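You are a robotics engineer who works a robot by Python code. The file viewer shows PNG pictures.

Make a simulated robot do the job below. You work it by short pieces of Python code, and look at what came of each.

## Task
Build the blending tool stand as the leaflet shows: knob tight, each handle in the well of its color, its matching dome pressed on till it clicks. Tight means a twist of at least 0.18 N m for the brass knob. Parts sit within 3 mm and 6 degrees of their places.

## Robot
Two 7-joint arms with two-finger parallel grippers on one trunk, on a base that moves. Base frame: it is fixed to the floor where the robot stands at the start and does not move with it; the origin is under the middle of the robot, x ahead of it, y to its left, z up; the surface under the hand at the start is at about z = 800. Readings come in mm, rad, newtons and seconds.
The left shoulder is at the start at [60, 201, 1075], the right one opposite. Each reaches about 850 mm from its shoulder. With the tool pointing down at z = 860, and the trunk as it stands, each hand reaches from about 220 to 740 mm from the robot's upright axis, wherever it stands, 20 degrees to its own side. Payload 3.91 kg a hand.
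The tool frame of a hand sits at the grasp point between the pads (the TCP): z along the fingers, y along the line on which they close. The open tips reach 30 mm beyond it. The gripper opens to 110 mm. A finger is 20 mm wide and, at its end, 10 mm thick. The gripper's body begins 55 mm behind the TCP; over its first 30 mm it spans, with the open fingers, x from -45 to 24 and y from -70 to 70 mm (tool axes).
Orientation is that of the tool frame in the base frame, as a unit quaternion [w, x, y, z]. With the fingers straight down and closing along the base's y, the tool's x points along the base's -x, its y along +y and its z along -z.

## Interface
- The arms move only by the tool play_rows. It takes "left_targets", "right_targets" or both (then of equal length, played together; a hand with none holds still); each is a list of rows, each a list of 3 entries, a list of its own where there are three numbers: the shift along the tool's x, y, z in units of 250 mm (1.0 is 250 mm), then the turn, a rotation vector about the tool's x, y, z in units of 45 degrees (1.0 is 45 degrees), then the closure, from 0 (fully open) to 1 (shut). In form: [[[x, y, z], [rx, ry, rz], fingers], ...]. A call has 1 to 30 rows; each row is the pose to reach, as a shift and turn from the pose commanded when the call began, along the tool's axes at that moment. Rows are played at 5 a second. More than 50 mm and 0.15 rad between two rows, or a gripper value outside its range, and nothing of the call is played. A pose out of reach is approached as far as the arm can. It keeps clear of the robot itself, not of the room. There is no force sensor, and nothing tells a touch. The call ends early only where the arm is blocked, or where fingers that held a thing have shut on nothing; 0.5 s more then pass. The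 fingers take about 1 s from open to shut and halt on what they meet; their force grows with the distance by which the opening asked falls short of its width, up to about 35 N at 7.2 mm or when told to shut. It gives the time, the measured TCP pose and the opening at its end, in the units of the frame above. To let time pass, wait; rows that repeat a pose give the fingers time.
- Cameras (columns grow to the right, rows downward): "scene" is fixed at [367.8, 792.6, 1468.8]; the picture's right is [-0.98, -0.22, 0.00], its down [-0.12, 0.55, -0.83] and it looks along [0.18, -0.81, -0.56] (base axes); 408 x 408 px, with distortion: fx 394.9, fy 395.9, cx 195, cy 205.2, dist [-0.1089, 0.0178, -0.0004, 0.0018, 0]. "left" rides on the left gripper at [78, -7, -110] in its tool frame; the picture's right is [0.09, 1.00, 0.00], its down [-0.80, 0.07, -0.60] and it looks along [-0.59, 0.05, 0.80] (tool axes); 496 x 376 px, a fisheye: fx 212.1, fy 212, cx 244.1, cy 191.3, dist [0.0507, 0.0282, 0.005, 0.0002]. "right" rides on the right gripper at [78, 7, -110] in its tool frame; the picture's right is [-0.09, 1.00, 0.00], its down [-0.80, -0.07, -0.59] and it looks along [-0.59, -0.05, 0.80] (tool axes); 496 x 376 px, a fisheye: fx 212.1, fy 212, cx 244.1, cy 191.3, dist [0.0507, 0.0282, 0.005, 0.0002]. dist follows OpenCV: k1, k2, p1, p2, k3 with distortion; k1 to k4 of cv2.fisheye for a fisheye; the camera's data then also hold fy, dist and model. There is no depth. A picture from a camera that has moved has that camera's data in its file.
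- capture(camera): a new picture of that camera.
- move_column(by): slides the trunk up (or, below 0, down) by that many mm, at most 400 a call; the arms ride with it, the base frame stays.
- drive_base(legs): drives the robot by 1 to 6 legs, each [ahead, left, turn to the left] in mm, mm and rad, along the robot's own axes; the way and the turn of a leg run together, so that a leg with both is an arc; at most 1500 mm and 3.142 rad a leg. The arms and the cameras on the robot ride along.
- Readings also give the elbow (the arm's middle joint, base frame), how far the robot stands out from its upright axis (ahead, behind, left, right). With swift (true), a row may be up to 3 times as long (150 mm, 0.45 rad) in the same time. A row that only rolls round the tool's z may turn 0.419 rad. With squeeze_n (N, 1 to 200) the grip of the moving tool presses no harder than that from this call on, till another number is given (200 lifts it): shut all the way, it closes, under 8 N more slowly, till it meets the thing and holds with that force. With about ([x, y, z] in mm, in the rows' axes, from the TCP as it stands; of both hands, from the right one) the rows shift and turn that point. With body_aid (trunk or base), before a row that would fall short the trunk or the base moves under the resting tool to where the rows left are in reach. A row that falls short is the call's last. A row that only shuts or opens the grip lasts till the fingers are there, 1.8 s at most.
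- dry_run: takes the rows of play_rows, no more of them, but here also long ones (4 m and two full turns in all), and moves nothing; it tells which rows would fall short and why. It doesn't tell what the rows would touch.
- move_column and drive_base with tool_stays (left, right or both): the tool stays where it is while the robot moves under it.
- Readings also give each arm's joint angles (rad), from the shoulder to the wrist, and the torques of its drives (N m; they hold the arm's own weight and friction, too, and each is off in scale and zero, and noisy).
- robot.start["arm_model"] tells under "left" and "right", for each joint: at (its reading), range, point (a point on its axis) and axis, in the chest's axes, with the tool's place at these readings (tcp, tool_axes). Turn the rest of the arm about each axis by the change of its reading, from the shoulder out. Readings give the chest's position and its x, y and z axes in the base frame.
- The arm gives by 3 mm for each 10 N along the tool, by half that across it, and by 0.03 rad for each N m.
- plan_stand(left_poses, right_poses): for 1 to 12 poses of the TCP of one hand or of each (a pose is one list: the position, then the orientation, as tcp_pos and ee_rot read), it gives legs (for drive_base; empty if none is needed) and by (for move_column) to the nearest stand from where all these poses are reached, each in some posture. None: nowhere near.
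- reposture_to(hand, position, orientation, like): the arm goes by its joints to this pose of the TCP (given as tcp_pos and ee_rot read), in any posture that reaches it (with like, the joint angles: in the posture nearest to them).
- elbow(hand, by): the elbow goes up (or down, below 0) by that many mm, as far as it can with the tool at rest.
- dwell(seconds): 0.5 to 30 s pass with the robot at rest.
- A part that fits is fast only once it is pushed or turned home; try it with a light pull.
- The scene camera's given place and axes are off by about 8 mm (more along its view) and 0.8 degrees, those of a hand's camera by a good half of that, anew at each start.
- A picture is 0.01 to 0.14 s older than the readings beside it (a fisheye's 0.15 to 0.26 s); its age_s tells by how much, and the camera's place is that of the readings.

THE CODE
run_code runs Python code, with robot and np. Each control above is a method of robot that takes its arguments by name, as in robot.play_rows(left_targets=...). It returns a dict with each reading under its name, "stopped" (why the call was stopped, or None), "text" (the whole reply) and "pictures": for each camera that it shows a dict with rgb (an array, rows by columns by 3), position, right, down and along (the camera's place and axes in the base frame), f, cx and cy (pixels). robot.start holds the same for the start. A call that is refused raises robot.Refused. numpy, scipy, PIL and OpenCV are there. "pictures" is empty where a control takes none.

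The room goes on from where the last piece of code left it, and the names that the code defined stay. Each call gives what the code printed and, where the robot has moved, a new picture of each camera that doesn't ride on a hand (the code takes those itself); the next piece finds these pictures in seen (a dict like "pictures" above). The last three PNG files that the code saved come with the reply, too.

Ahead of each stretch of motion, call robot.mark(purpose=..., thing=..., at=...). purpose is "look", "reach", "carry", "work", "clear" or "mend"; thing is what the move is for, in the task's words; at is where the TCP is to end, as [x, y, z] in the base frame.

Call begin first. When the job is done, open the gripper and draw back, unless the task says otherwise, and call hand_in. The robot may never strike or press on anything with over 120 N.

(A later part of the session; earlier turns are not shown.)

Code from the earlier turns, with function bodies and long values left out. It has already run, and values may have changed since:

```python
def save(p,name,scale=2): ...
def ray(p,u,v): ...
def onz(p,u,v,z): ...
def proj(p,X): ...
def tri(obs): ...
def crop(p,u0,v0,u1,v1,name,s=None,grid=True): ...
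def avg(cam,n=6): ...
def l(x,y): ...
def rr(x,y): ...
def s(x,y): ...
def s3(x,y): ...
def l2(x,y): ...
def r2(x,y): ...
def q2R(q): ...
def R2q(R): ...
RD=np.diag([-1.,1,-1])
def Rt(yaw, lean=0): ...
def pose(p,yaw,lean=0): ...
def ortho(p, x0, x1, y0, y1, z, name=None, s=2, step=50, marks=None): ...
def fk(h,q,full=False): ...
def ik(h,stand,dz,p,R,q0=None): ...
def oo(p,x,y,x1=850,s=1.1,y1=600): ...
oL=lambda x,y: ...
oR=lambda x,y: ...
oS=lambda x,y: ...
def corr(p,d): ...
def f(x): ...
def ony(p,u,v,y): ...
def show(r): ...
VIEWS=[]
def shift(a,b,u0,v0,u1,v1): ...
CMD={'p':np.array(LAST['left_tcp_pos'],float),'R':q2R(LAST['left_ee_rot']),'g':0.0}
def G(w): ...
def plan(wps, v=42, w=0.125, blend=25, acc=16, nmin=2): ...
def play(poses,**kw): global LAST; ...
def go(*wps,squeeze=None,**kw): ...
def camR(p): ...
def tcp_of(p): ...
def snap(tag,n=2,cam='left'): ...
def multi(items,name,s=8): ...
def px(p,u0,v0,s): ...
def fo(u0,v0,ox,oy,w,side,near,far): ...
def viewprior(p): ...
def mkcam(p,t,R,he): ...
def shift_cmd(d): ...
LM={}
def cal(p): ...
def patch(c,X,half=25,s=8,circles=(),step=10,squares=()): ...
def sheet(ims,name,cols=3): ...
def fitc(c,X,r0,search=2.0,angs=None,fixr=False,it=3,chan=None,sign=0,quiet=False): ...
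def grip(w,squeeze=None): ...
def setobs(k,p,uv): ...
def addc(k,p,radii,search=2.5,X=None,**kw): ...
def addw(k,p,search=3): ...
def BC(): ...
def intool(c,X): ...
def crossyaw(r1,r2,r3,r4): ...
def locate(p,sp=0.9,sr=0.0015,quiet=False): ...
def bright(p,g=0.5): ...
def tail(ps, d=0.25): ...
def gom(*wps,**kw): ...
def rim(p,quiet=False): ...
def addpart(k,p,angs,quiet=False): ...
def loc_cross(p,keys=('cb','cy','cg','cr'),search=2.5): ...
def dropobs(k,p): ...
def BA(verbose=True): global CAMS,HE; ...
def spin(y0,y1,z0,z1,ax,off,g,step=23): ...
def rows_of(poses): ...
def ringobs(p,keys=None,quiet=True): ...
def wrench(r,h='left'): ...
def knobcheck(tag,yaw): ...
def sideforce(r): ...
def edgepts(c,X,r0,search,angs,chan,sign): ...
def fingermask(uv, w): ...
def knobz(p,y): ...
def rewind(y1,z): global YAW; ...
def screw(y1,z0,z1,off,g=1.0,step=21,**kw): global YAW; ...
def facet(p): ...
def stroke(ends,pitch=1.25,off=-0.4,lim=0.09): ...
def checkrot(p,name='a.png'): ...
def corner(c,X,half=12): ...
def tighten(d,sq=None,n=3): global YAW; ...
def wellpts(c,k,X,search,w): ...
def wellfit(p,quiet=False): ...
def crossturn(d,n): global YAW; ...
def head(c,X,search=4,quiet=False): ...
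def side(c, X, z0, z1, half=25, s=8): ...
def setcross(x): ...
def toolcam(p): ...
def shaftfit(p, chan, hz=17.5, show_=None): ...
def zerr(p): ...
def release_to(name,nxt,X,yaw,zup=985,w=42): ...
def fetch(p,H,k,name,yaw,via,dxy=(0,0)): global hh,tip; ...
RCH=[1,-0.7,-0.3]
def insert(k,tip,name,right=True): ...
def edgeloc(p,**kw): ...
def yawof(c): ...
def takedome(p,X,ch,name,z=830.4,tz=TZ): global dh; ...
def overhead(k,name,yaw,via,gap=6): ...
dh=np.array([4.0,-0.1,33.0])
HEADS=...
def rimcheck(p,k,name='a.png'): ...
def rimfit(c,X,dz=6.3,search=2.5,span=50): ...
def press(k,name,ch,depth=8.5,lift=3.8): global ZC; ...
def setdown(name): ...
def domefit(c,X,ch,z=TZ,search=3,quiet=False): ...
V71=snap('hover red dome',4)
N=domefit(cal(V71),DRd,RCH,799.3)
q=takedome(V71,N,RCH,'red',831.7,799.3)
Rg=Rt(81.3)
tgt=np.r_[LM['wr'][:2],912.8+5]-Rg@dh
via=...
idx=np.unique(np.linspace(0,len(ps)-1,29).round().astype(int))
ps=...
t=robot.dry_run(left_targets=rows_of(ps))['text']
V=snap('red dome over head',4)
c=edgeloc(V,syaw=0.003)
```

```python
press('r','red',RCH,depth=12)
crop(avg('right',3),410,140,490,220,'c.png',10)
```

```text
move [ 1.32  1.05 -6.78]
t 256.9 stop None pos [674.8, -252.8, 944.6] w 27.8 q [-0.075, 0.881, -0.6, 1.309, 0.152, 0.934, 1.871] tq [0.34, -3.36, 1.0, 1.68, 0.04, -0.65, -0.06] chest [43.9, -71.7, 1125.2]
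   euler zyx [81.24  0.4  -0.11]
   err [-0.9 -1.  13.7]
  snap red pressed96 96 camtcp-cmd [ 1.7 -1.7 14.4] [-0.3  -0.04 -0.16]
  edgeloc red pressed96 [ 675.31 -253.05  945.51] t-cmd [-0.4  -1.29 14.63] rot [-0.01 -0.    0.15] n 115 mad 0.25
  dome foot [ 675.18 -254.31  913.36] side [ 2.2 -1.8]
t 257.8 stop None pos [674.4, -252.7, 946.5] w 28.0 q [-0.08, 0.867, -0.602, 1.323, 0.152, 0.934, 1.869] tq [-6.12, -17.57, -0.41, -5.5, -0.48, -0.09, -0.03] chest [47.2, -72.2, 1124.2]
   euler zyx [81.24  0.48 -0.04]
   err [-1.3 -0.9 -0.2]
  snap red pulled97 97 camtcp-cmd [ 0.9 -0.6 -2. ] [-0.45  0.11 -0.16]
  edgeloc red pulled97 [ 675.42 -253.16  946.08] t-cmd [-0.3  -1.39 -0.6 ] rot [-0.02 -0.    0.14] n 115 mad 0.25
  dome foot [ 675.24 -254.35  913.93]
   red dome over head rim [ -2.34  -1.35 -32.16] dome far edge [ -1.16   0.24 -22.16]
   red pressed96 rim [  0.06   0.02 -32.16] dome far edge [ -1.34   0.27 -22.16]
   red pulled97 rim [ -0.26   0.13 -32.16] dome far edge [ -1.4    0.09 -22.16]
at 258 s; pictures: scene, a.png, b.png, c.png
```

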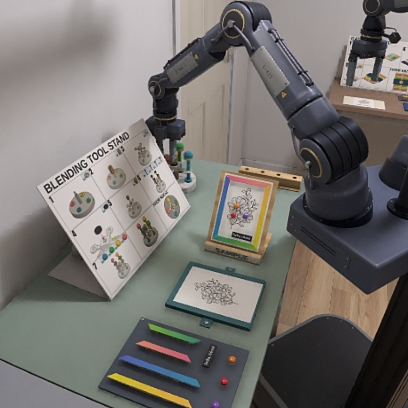

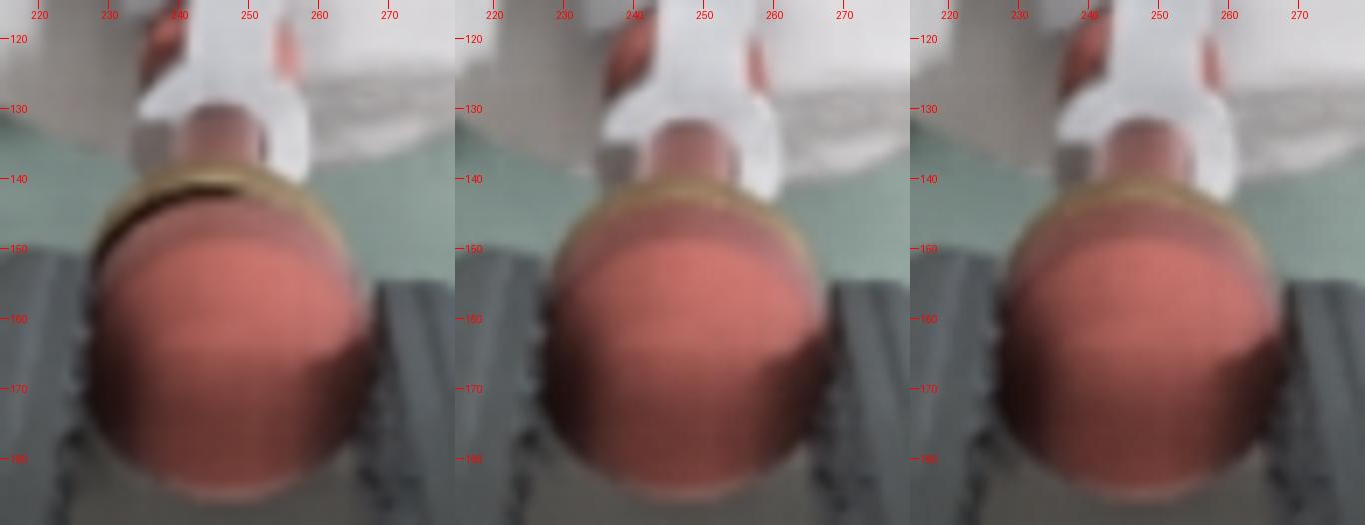

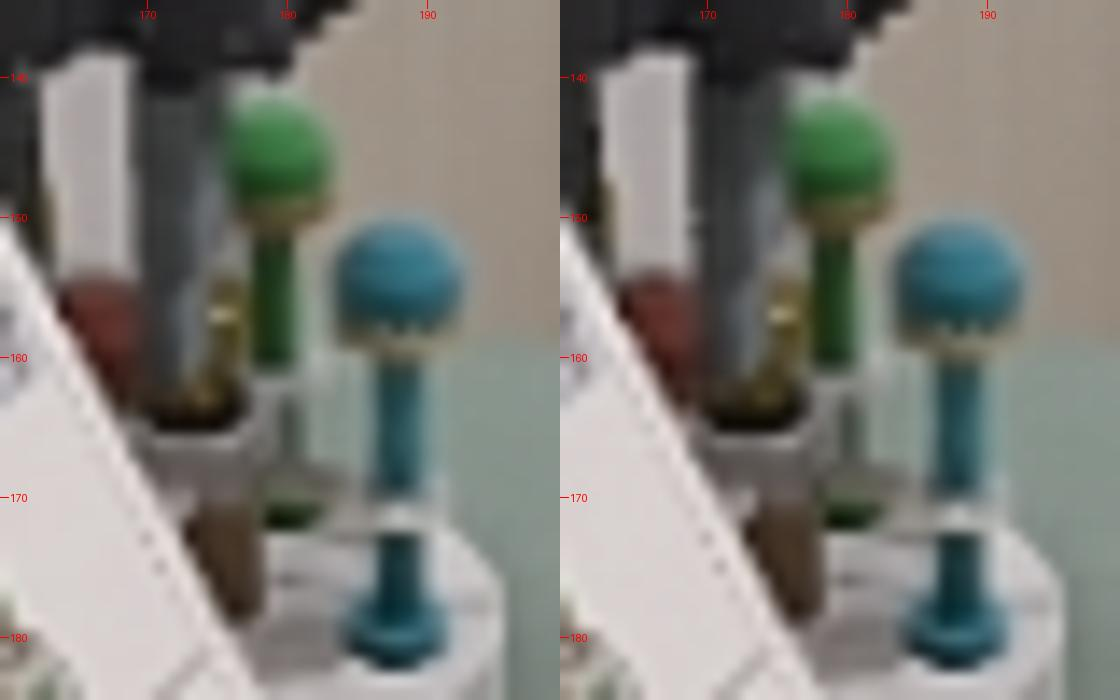

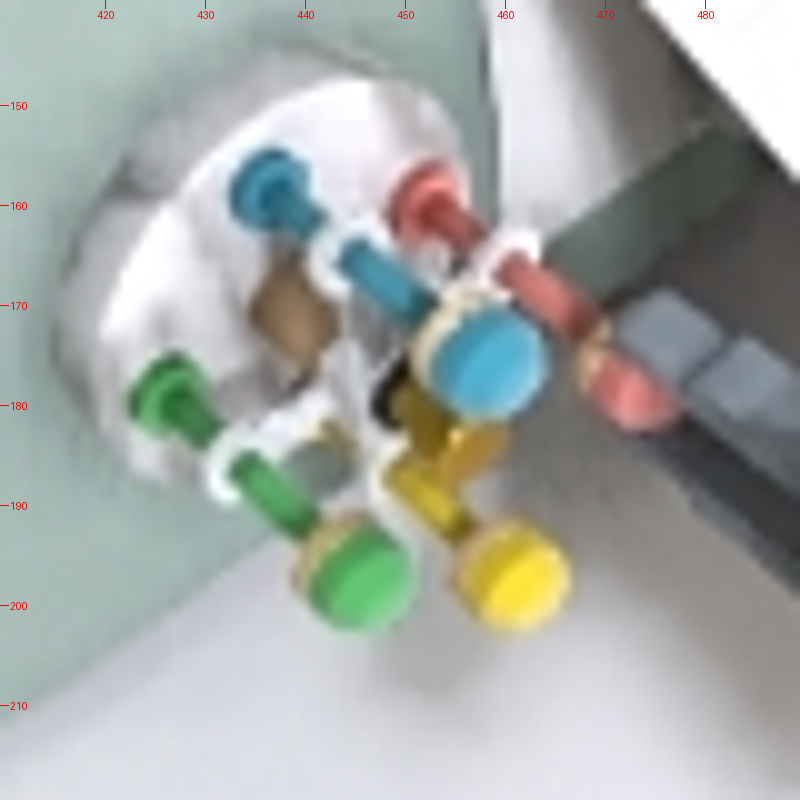

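```python
R_=CMD['R']
robot.mark(purpose='work',thing='red dome: light pull to check the click',at=[float(ZC[0]),float(ZC[1]),float(ZC[2]+7.3)])
play([(ZC+[0,0,z],R_,1.0) for z in [7.1,7.3]])
b=snap('red pulled2',4); c=edgeloc(b,syaw=0.003); print('  dome foot',(c['t']+c['R']@dh).round(2))
for p in VIEWS[-4:]:
    tc=toolcam(p); print('  ',p['tag'],'rim',rimfit(tc,RD@dh-[0.5,0,0]).round(2),'dome far edge',fitc(tc,RD@dh+[0,0,10],14.9,2.5,angs=np.arange(-50,51,4),chan=RCH,sign=-1,fixr=True,quiet=True)[0].round(2))
multi([(p,215,115,280,190) for p in VIEWS[-3:]],'a.png',7)
crop(avg('right',3),410,140,490,220,'c.png',10)
```

```text
t 258.4 stop None pos [674.4, -251.5, 949.9] w 28.0 q [-0.089, 0.86, -0.607, 1.326, 0.148, 0.939, 1.874] tq [-7.56, -16.31, -0.26, -6.12, -0.38, 0.08, 0.01] chest [47.1, -72.1, 1124.5]
   euler zyx [81.4   0.4  -0.11]
   err [-1.3  0.3 -0.3]
  snap red pulled2 98 camtcp-cmd [ 0.4  0.6 -0.2] [-0.4  -0.07 -0.14]
  edgeloc red pulled2 [ 674.68 -252.65  949.91] t-cmd [-1.04 -0.88 -0.27] rot [-0.03  0.    0.26] n 112 mad 0.17
  dome foot [ 674.54 -253.83  917.76]
   red dome over head rim [ -2.34  -1.35 -32.16] dome far edge [ -1.16   0.24 -22.16]
   red pressed96 rim [  0.06   0.02 -32.16] dome far edge [ -1.34   0.27 -22.16]
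   red pulled97 rim [ -0.26   0.13 -32.16] dome far edge [ -1.4    0.09 -22.16]
   red pulled2 rim [ -0.25   0.41 -32.16] dome far edge [ -1.17  -0.23 -22.16]
at 258 s; pictures: scene, a.png, c.png
```

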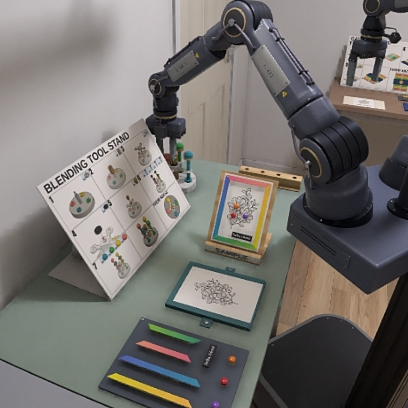

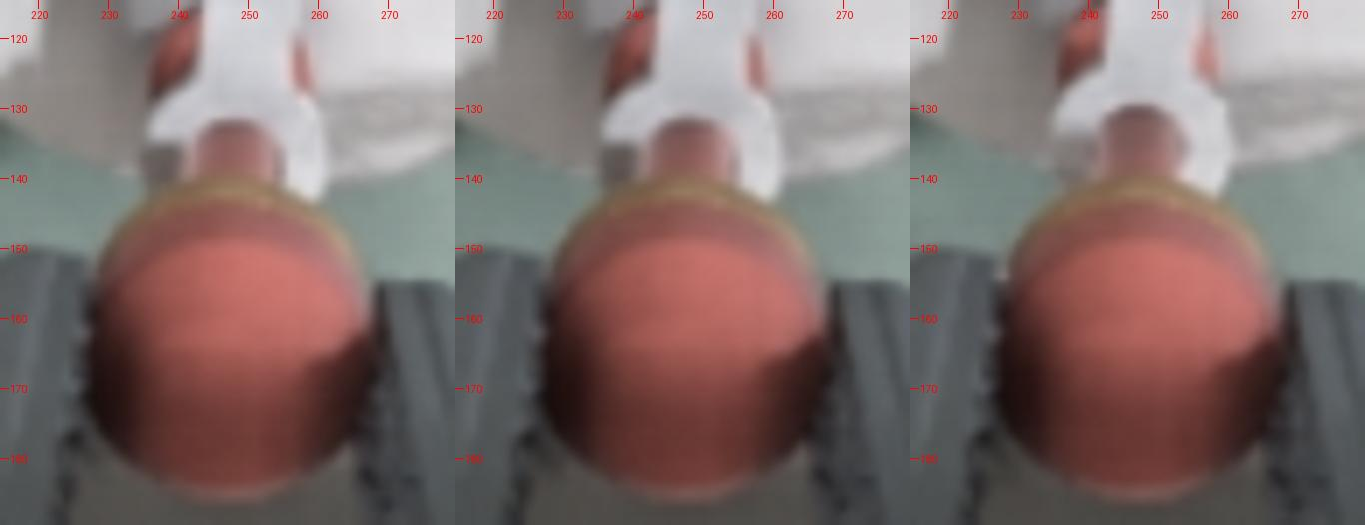

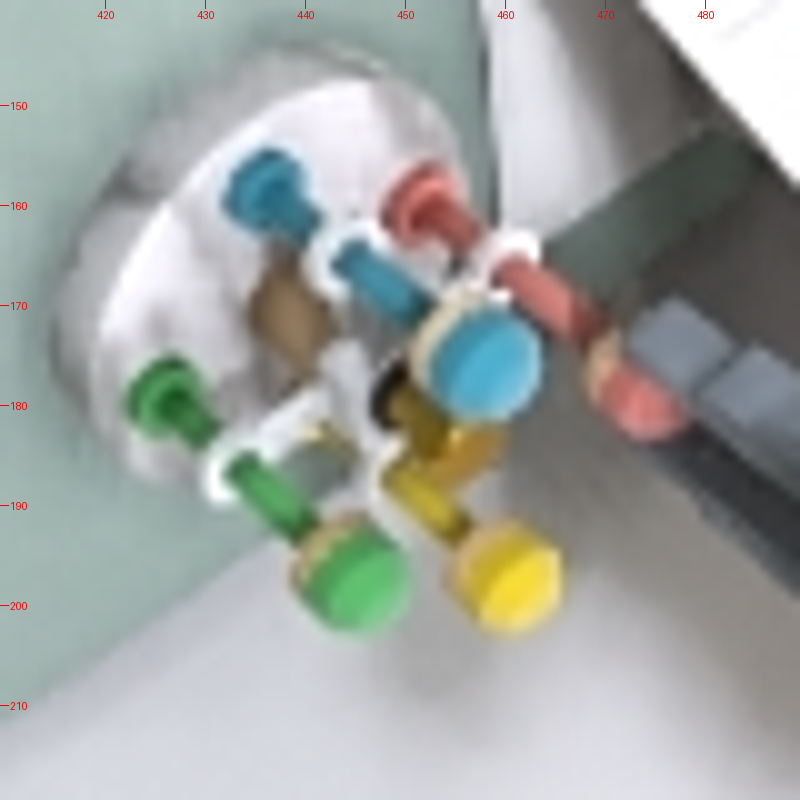

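```python
setdown('red')
robot.mark(purpose='clear',thing='the finished blending tool stand',at=[610,-270,1060])
ps=tail(plan([([ZC[0],ZC[1]-1,985],None,None),([ZC[0]-15,ZC[1]-10,1020],None,None),([610,-270,1060],None,G(70))],blend=15,acc=12,v=40))
t=robot.dry_run(left_targets=rows_of(ps))['text']; assert t.startswith('every'),t
play(ps)
VF=snap('final',5); save(VF,'a.png'); crop(avg('right',4),410,140,490,220,'b.png',10); crop(avg('scene',4),150,115,210,200,'c.png',10)
```

```text
t 259.2 stop None pos [674.3, -253.2, 944.2] w 28.0 q [-0.082, 0.876, -0.604, 1.316, 0.15, 0.937, 1.873] tq [-4.14, -13.27, -0.06, -3.47, -0.36, -0.14, -0.03] chest [45.3, -71.7, 1124.9]
   euler zyx [81.24  0.01  0.16]
   err [-1.4 -1.4  2.5]
t 260.2 stop None pos [674.1, -251.9, 941.1] w 42.1 q [-0.079, 0.88, -0.602, 1.319, 0.152, 0.93, 1.871] tq [-7.95, -16.9, 0.0, -6.13, -0.13, 0.03, 0.04] chest [45.8, -71.7, 1124.6]
   euler zyx [81.24  0.01  0.16]
   err [-1.6 -0.1 -0.6]
t 262.2 stop None pos [608.4, -268.8, 1060.7] w 69.9 q [-0.367, 0.632, -0.691, 1.442, 0.051, 1.105, 2.035] tq [-5.75, -12.25, 0.73, -7.06, 0.06, -0.13, -0.02] chest [45.6, -71.7, 1124.7]
   euler zyx [81.24  0.22 -0.26]
   err [-1.6  1.2  0.7]
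  snap final 99 camtcp-cmd [0.3 2.2 0.1] [-0.19 -0.13 -0.17]
at 262 s; pictures: scene, a.png, b.png, c.png
```

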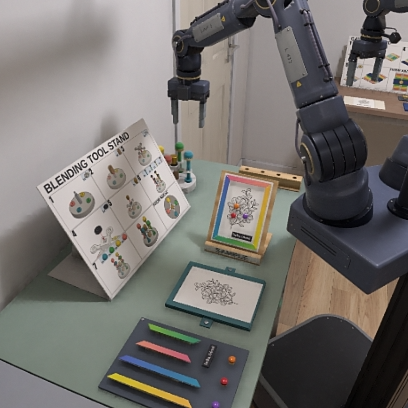

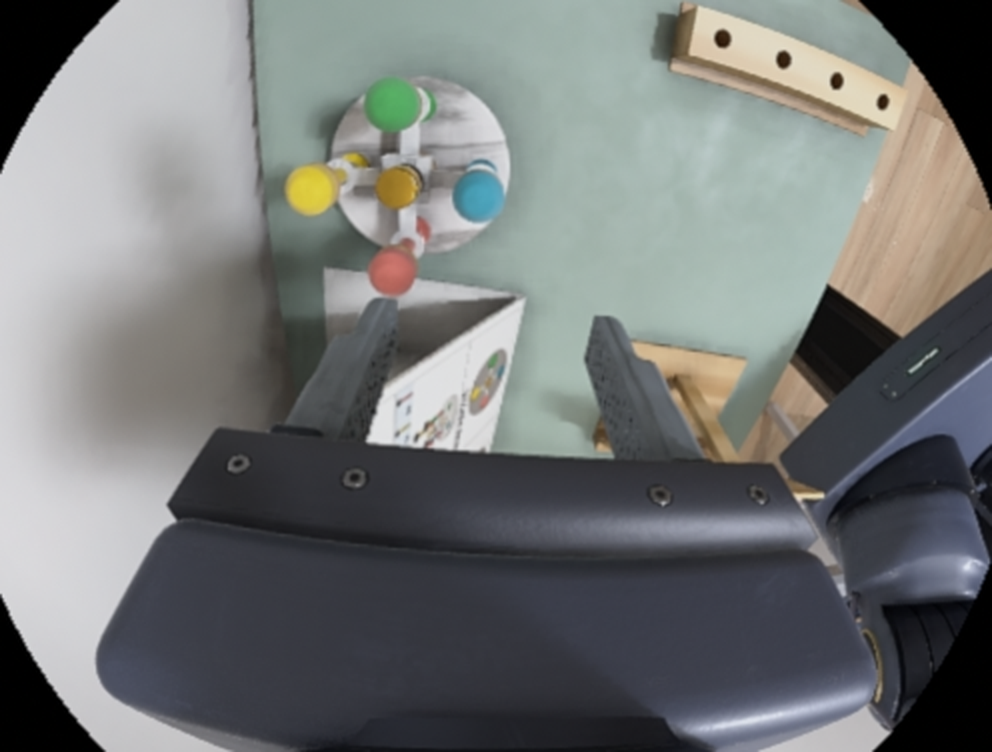

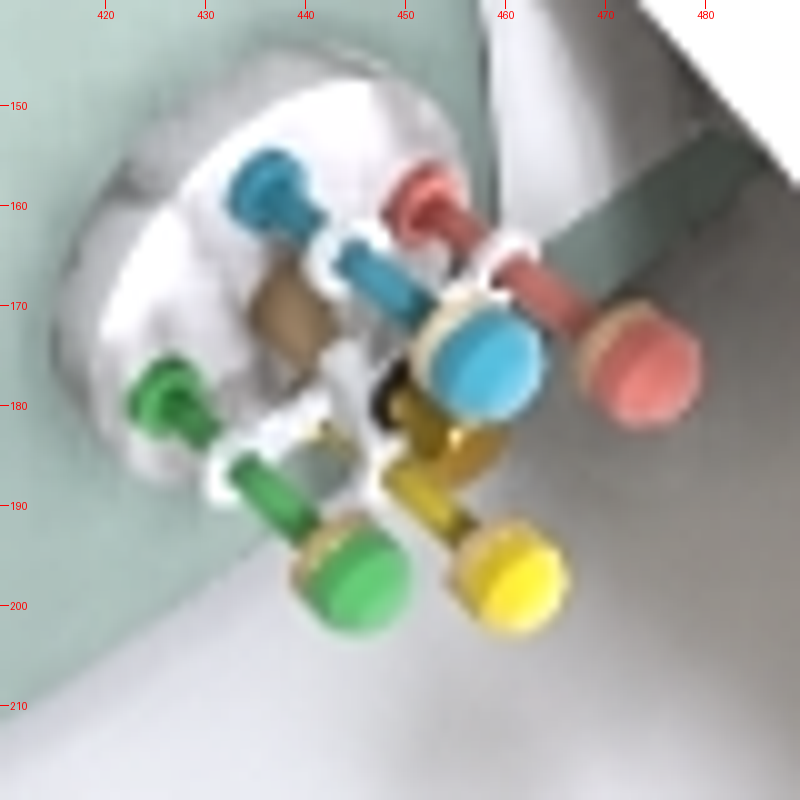

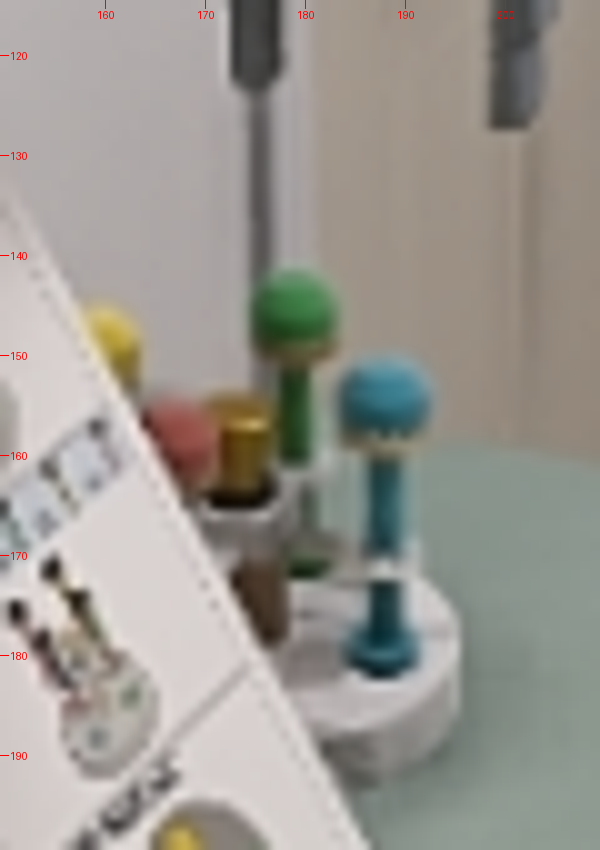

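```python
S=avg('scene',6); S0=robot.start['pictures']['scene']
multi([(S0,0,100,330,408),(S,0,100,330,408)],'a.png',2)
crop(S,30,110,200,305,'b.png',6)
crop(VF,130,25,270,160,'c.png',7)
```

```text
at 262 s; pictures: a.png, b.png, c.png
```

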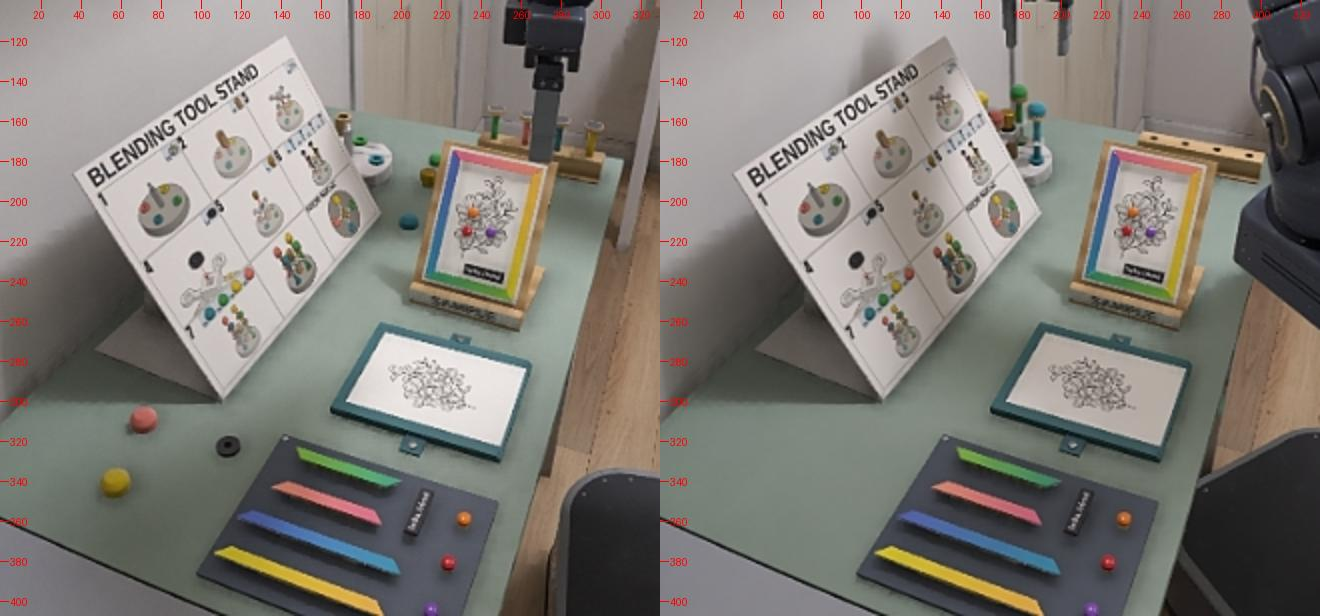

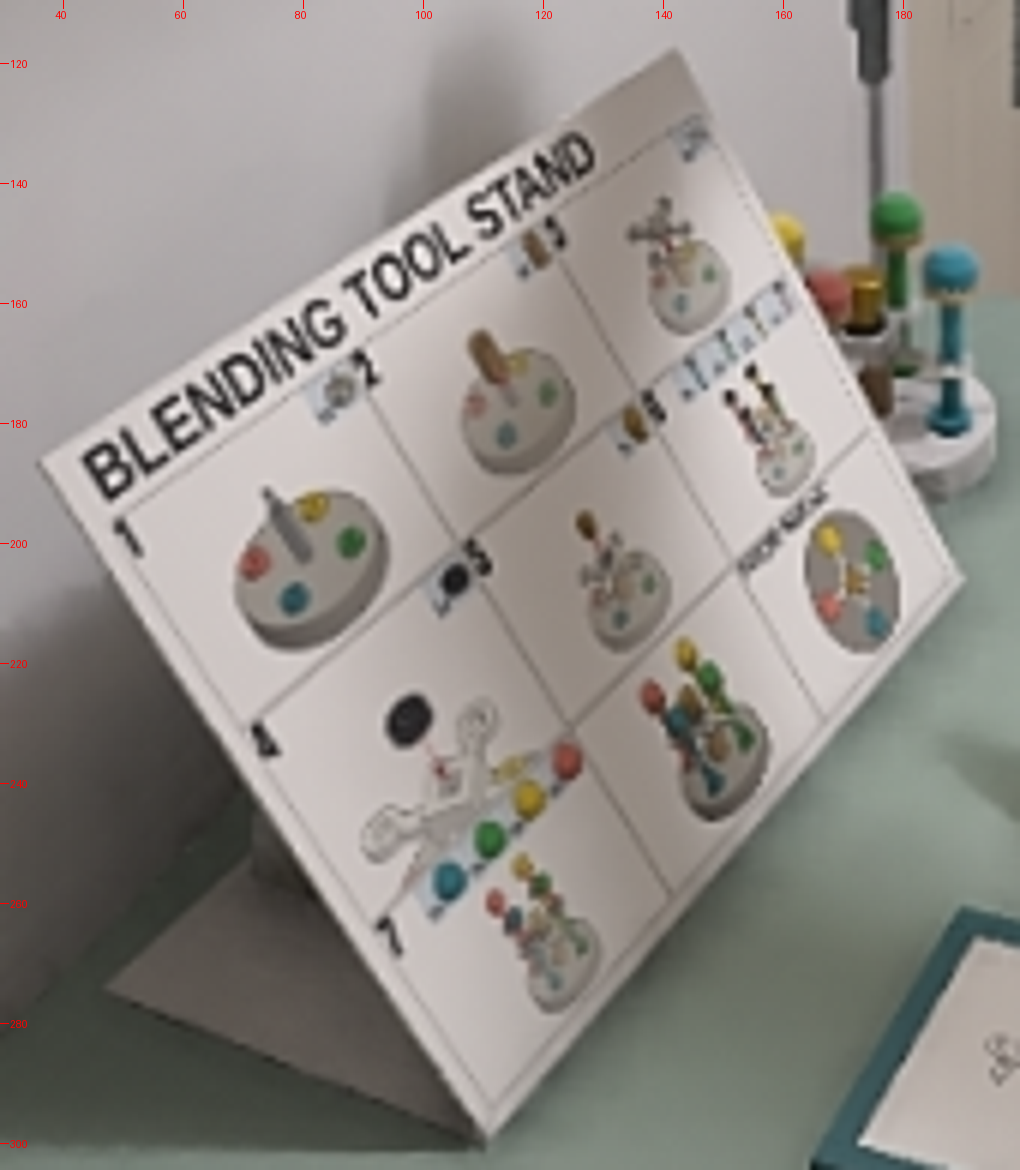

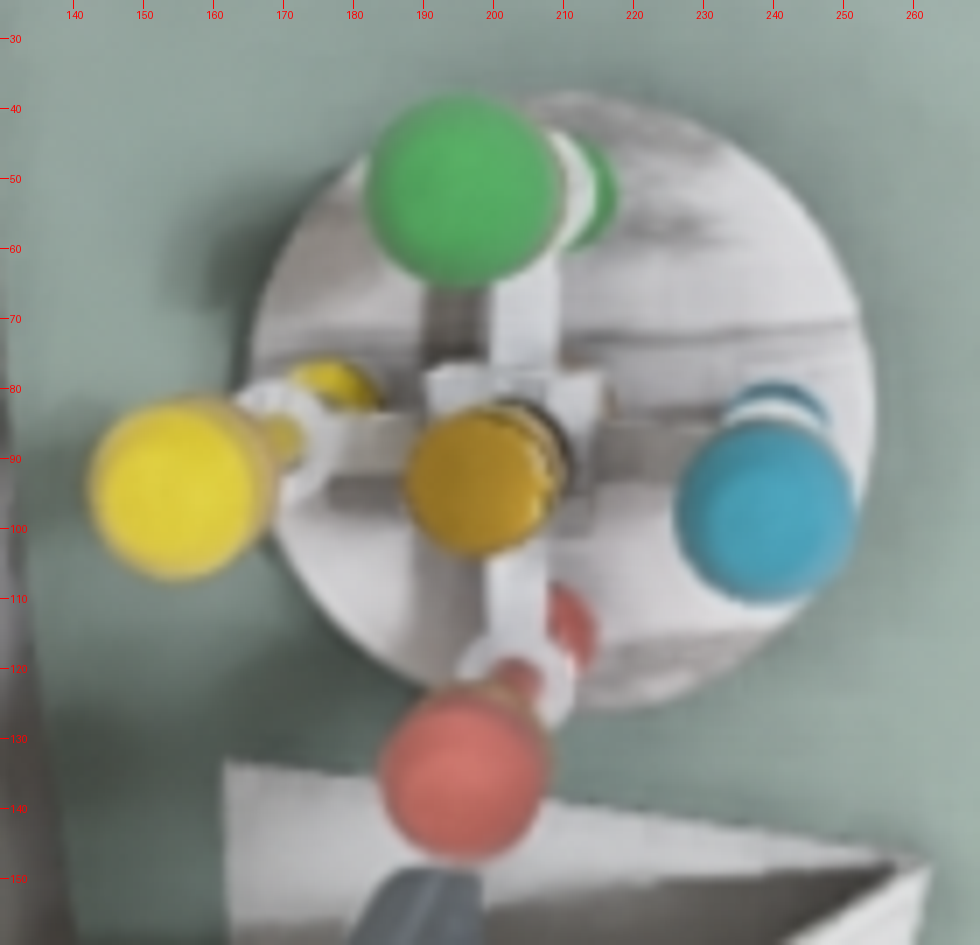

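Request:
hand_in()

```text
Handed in.
```

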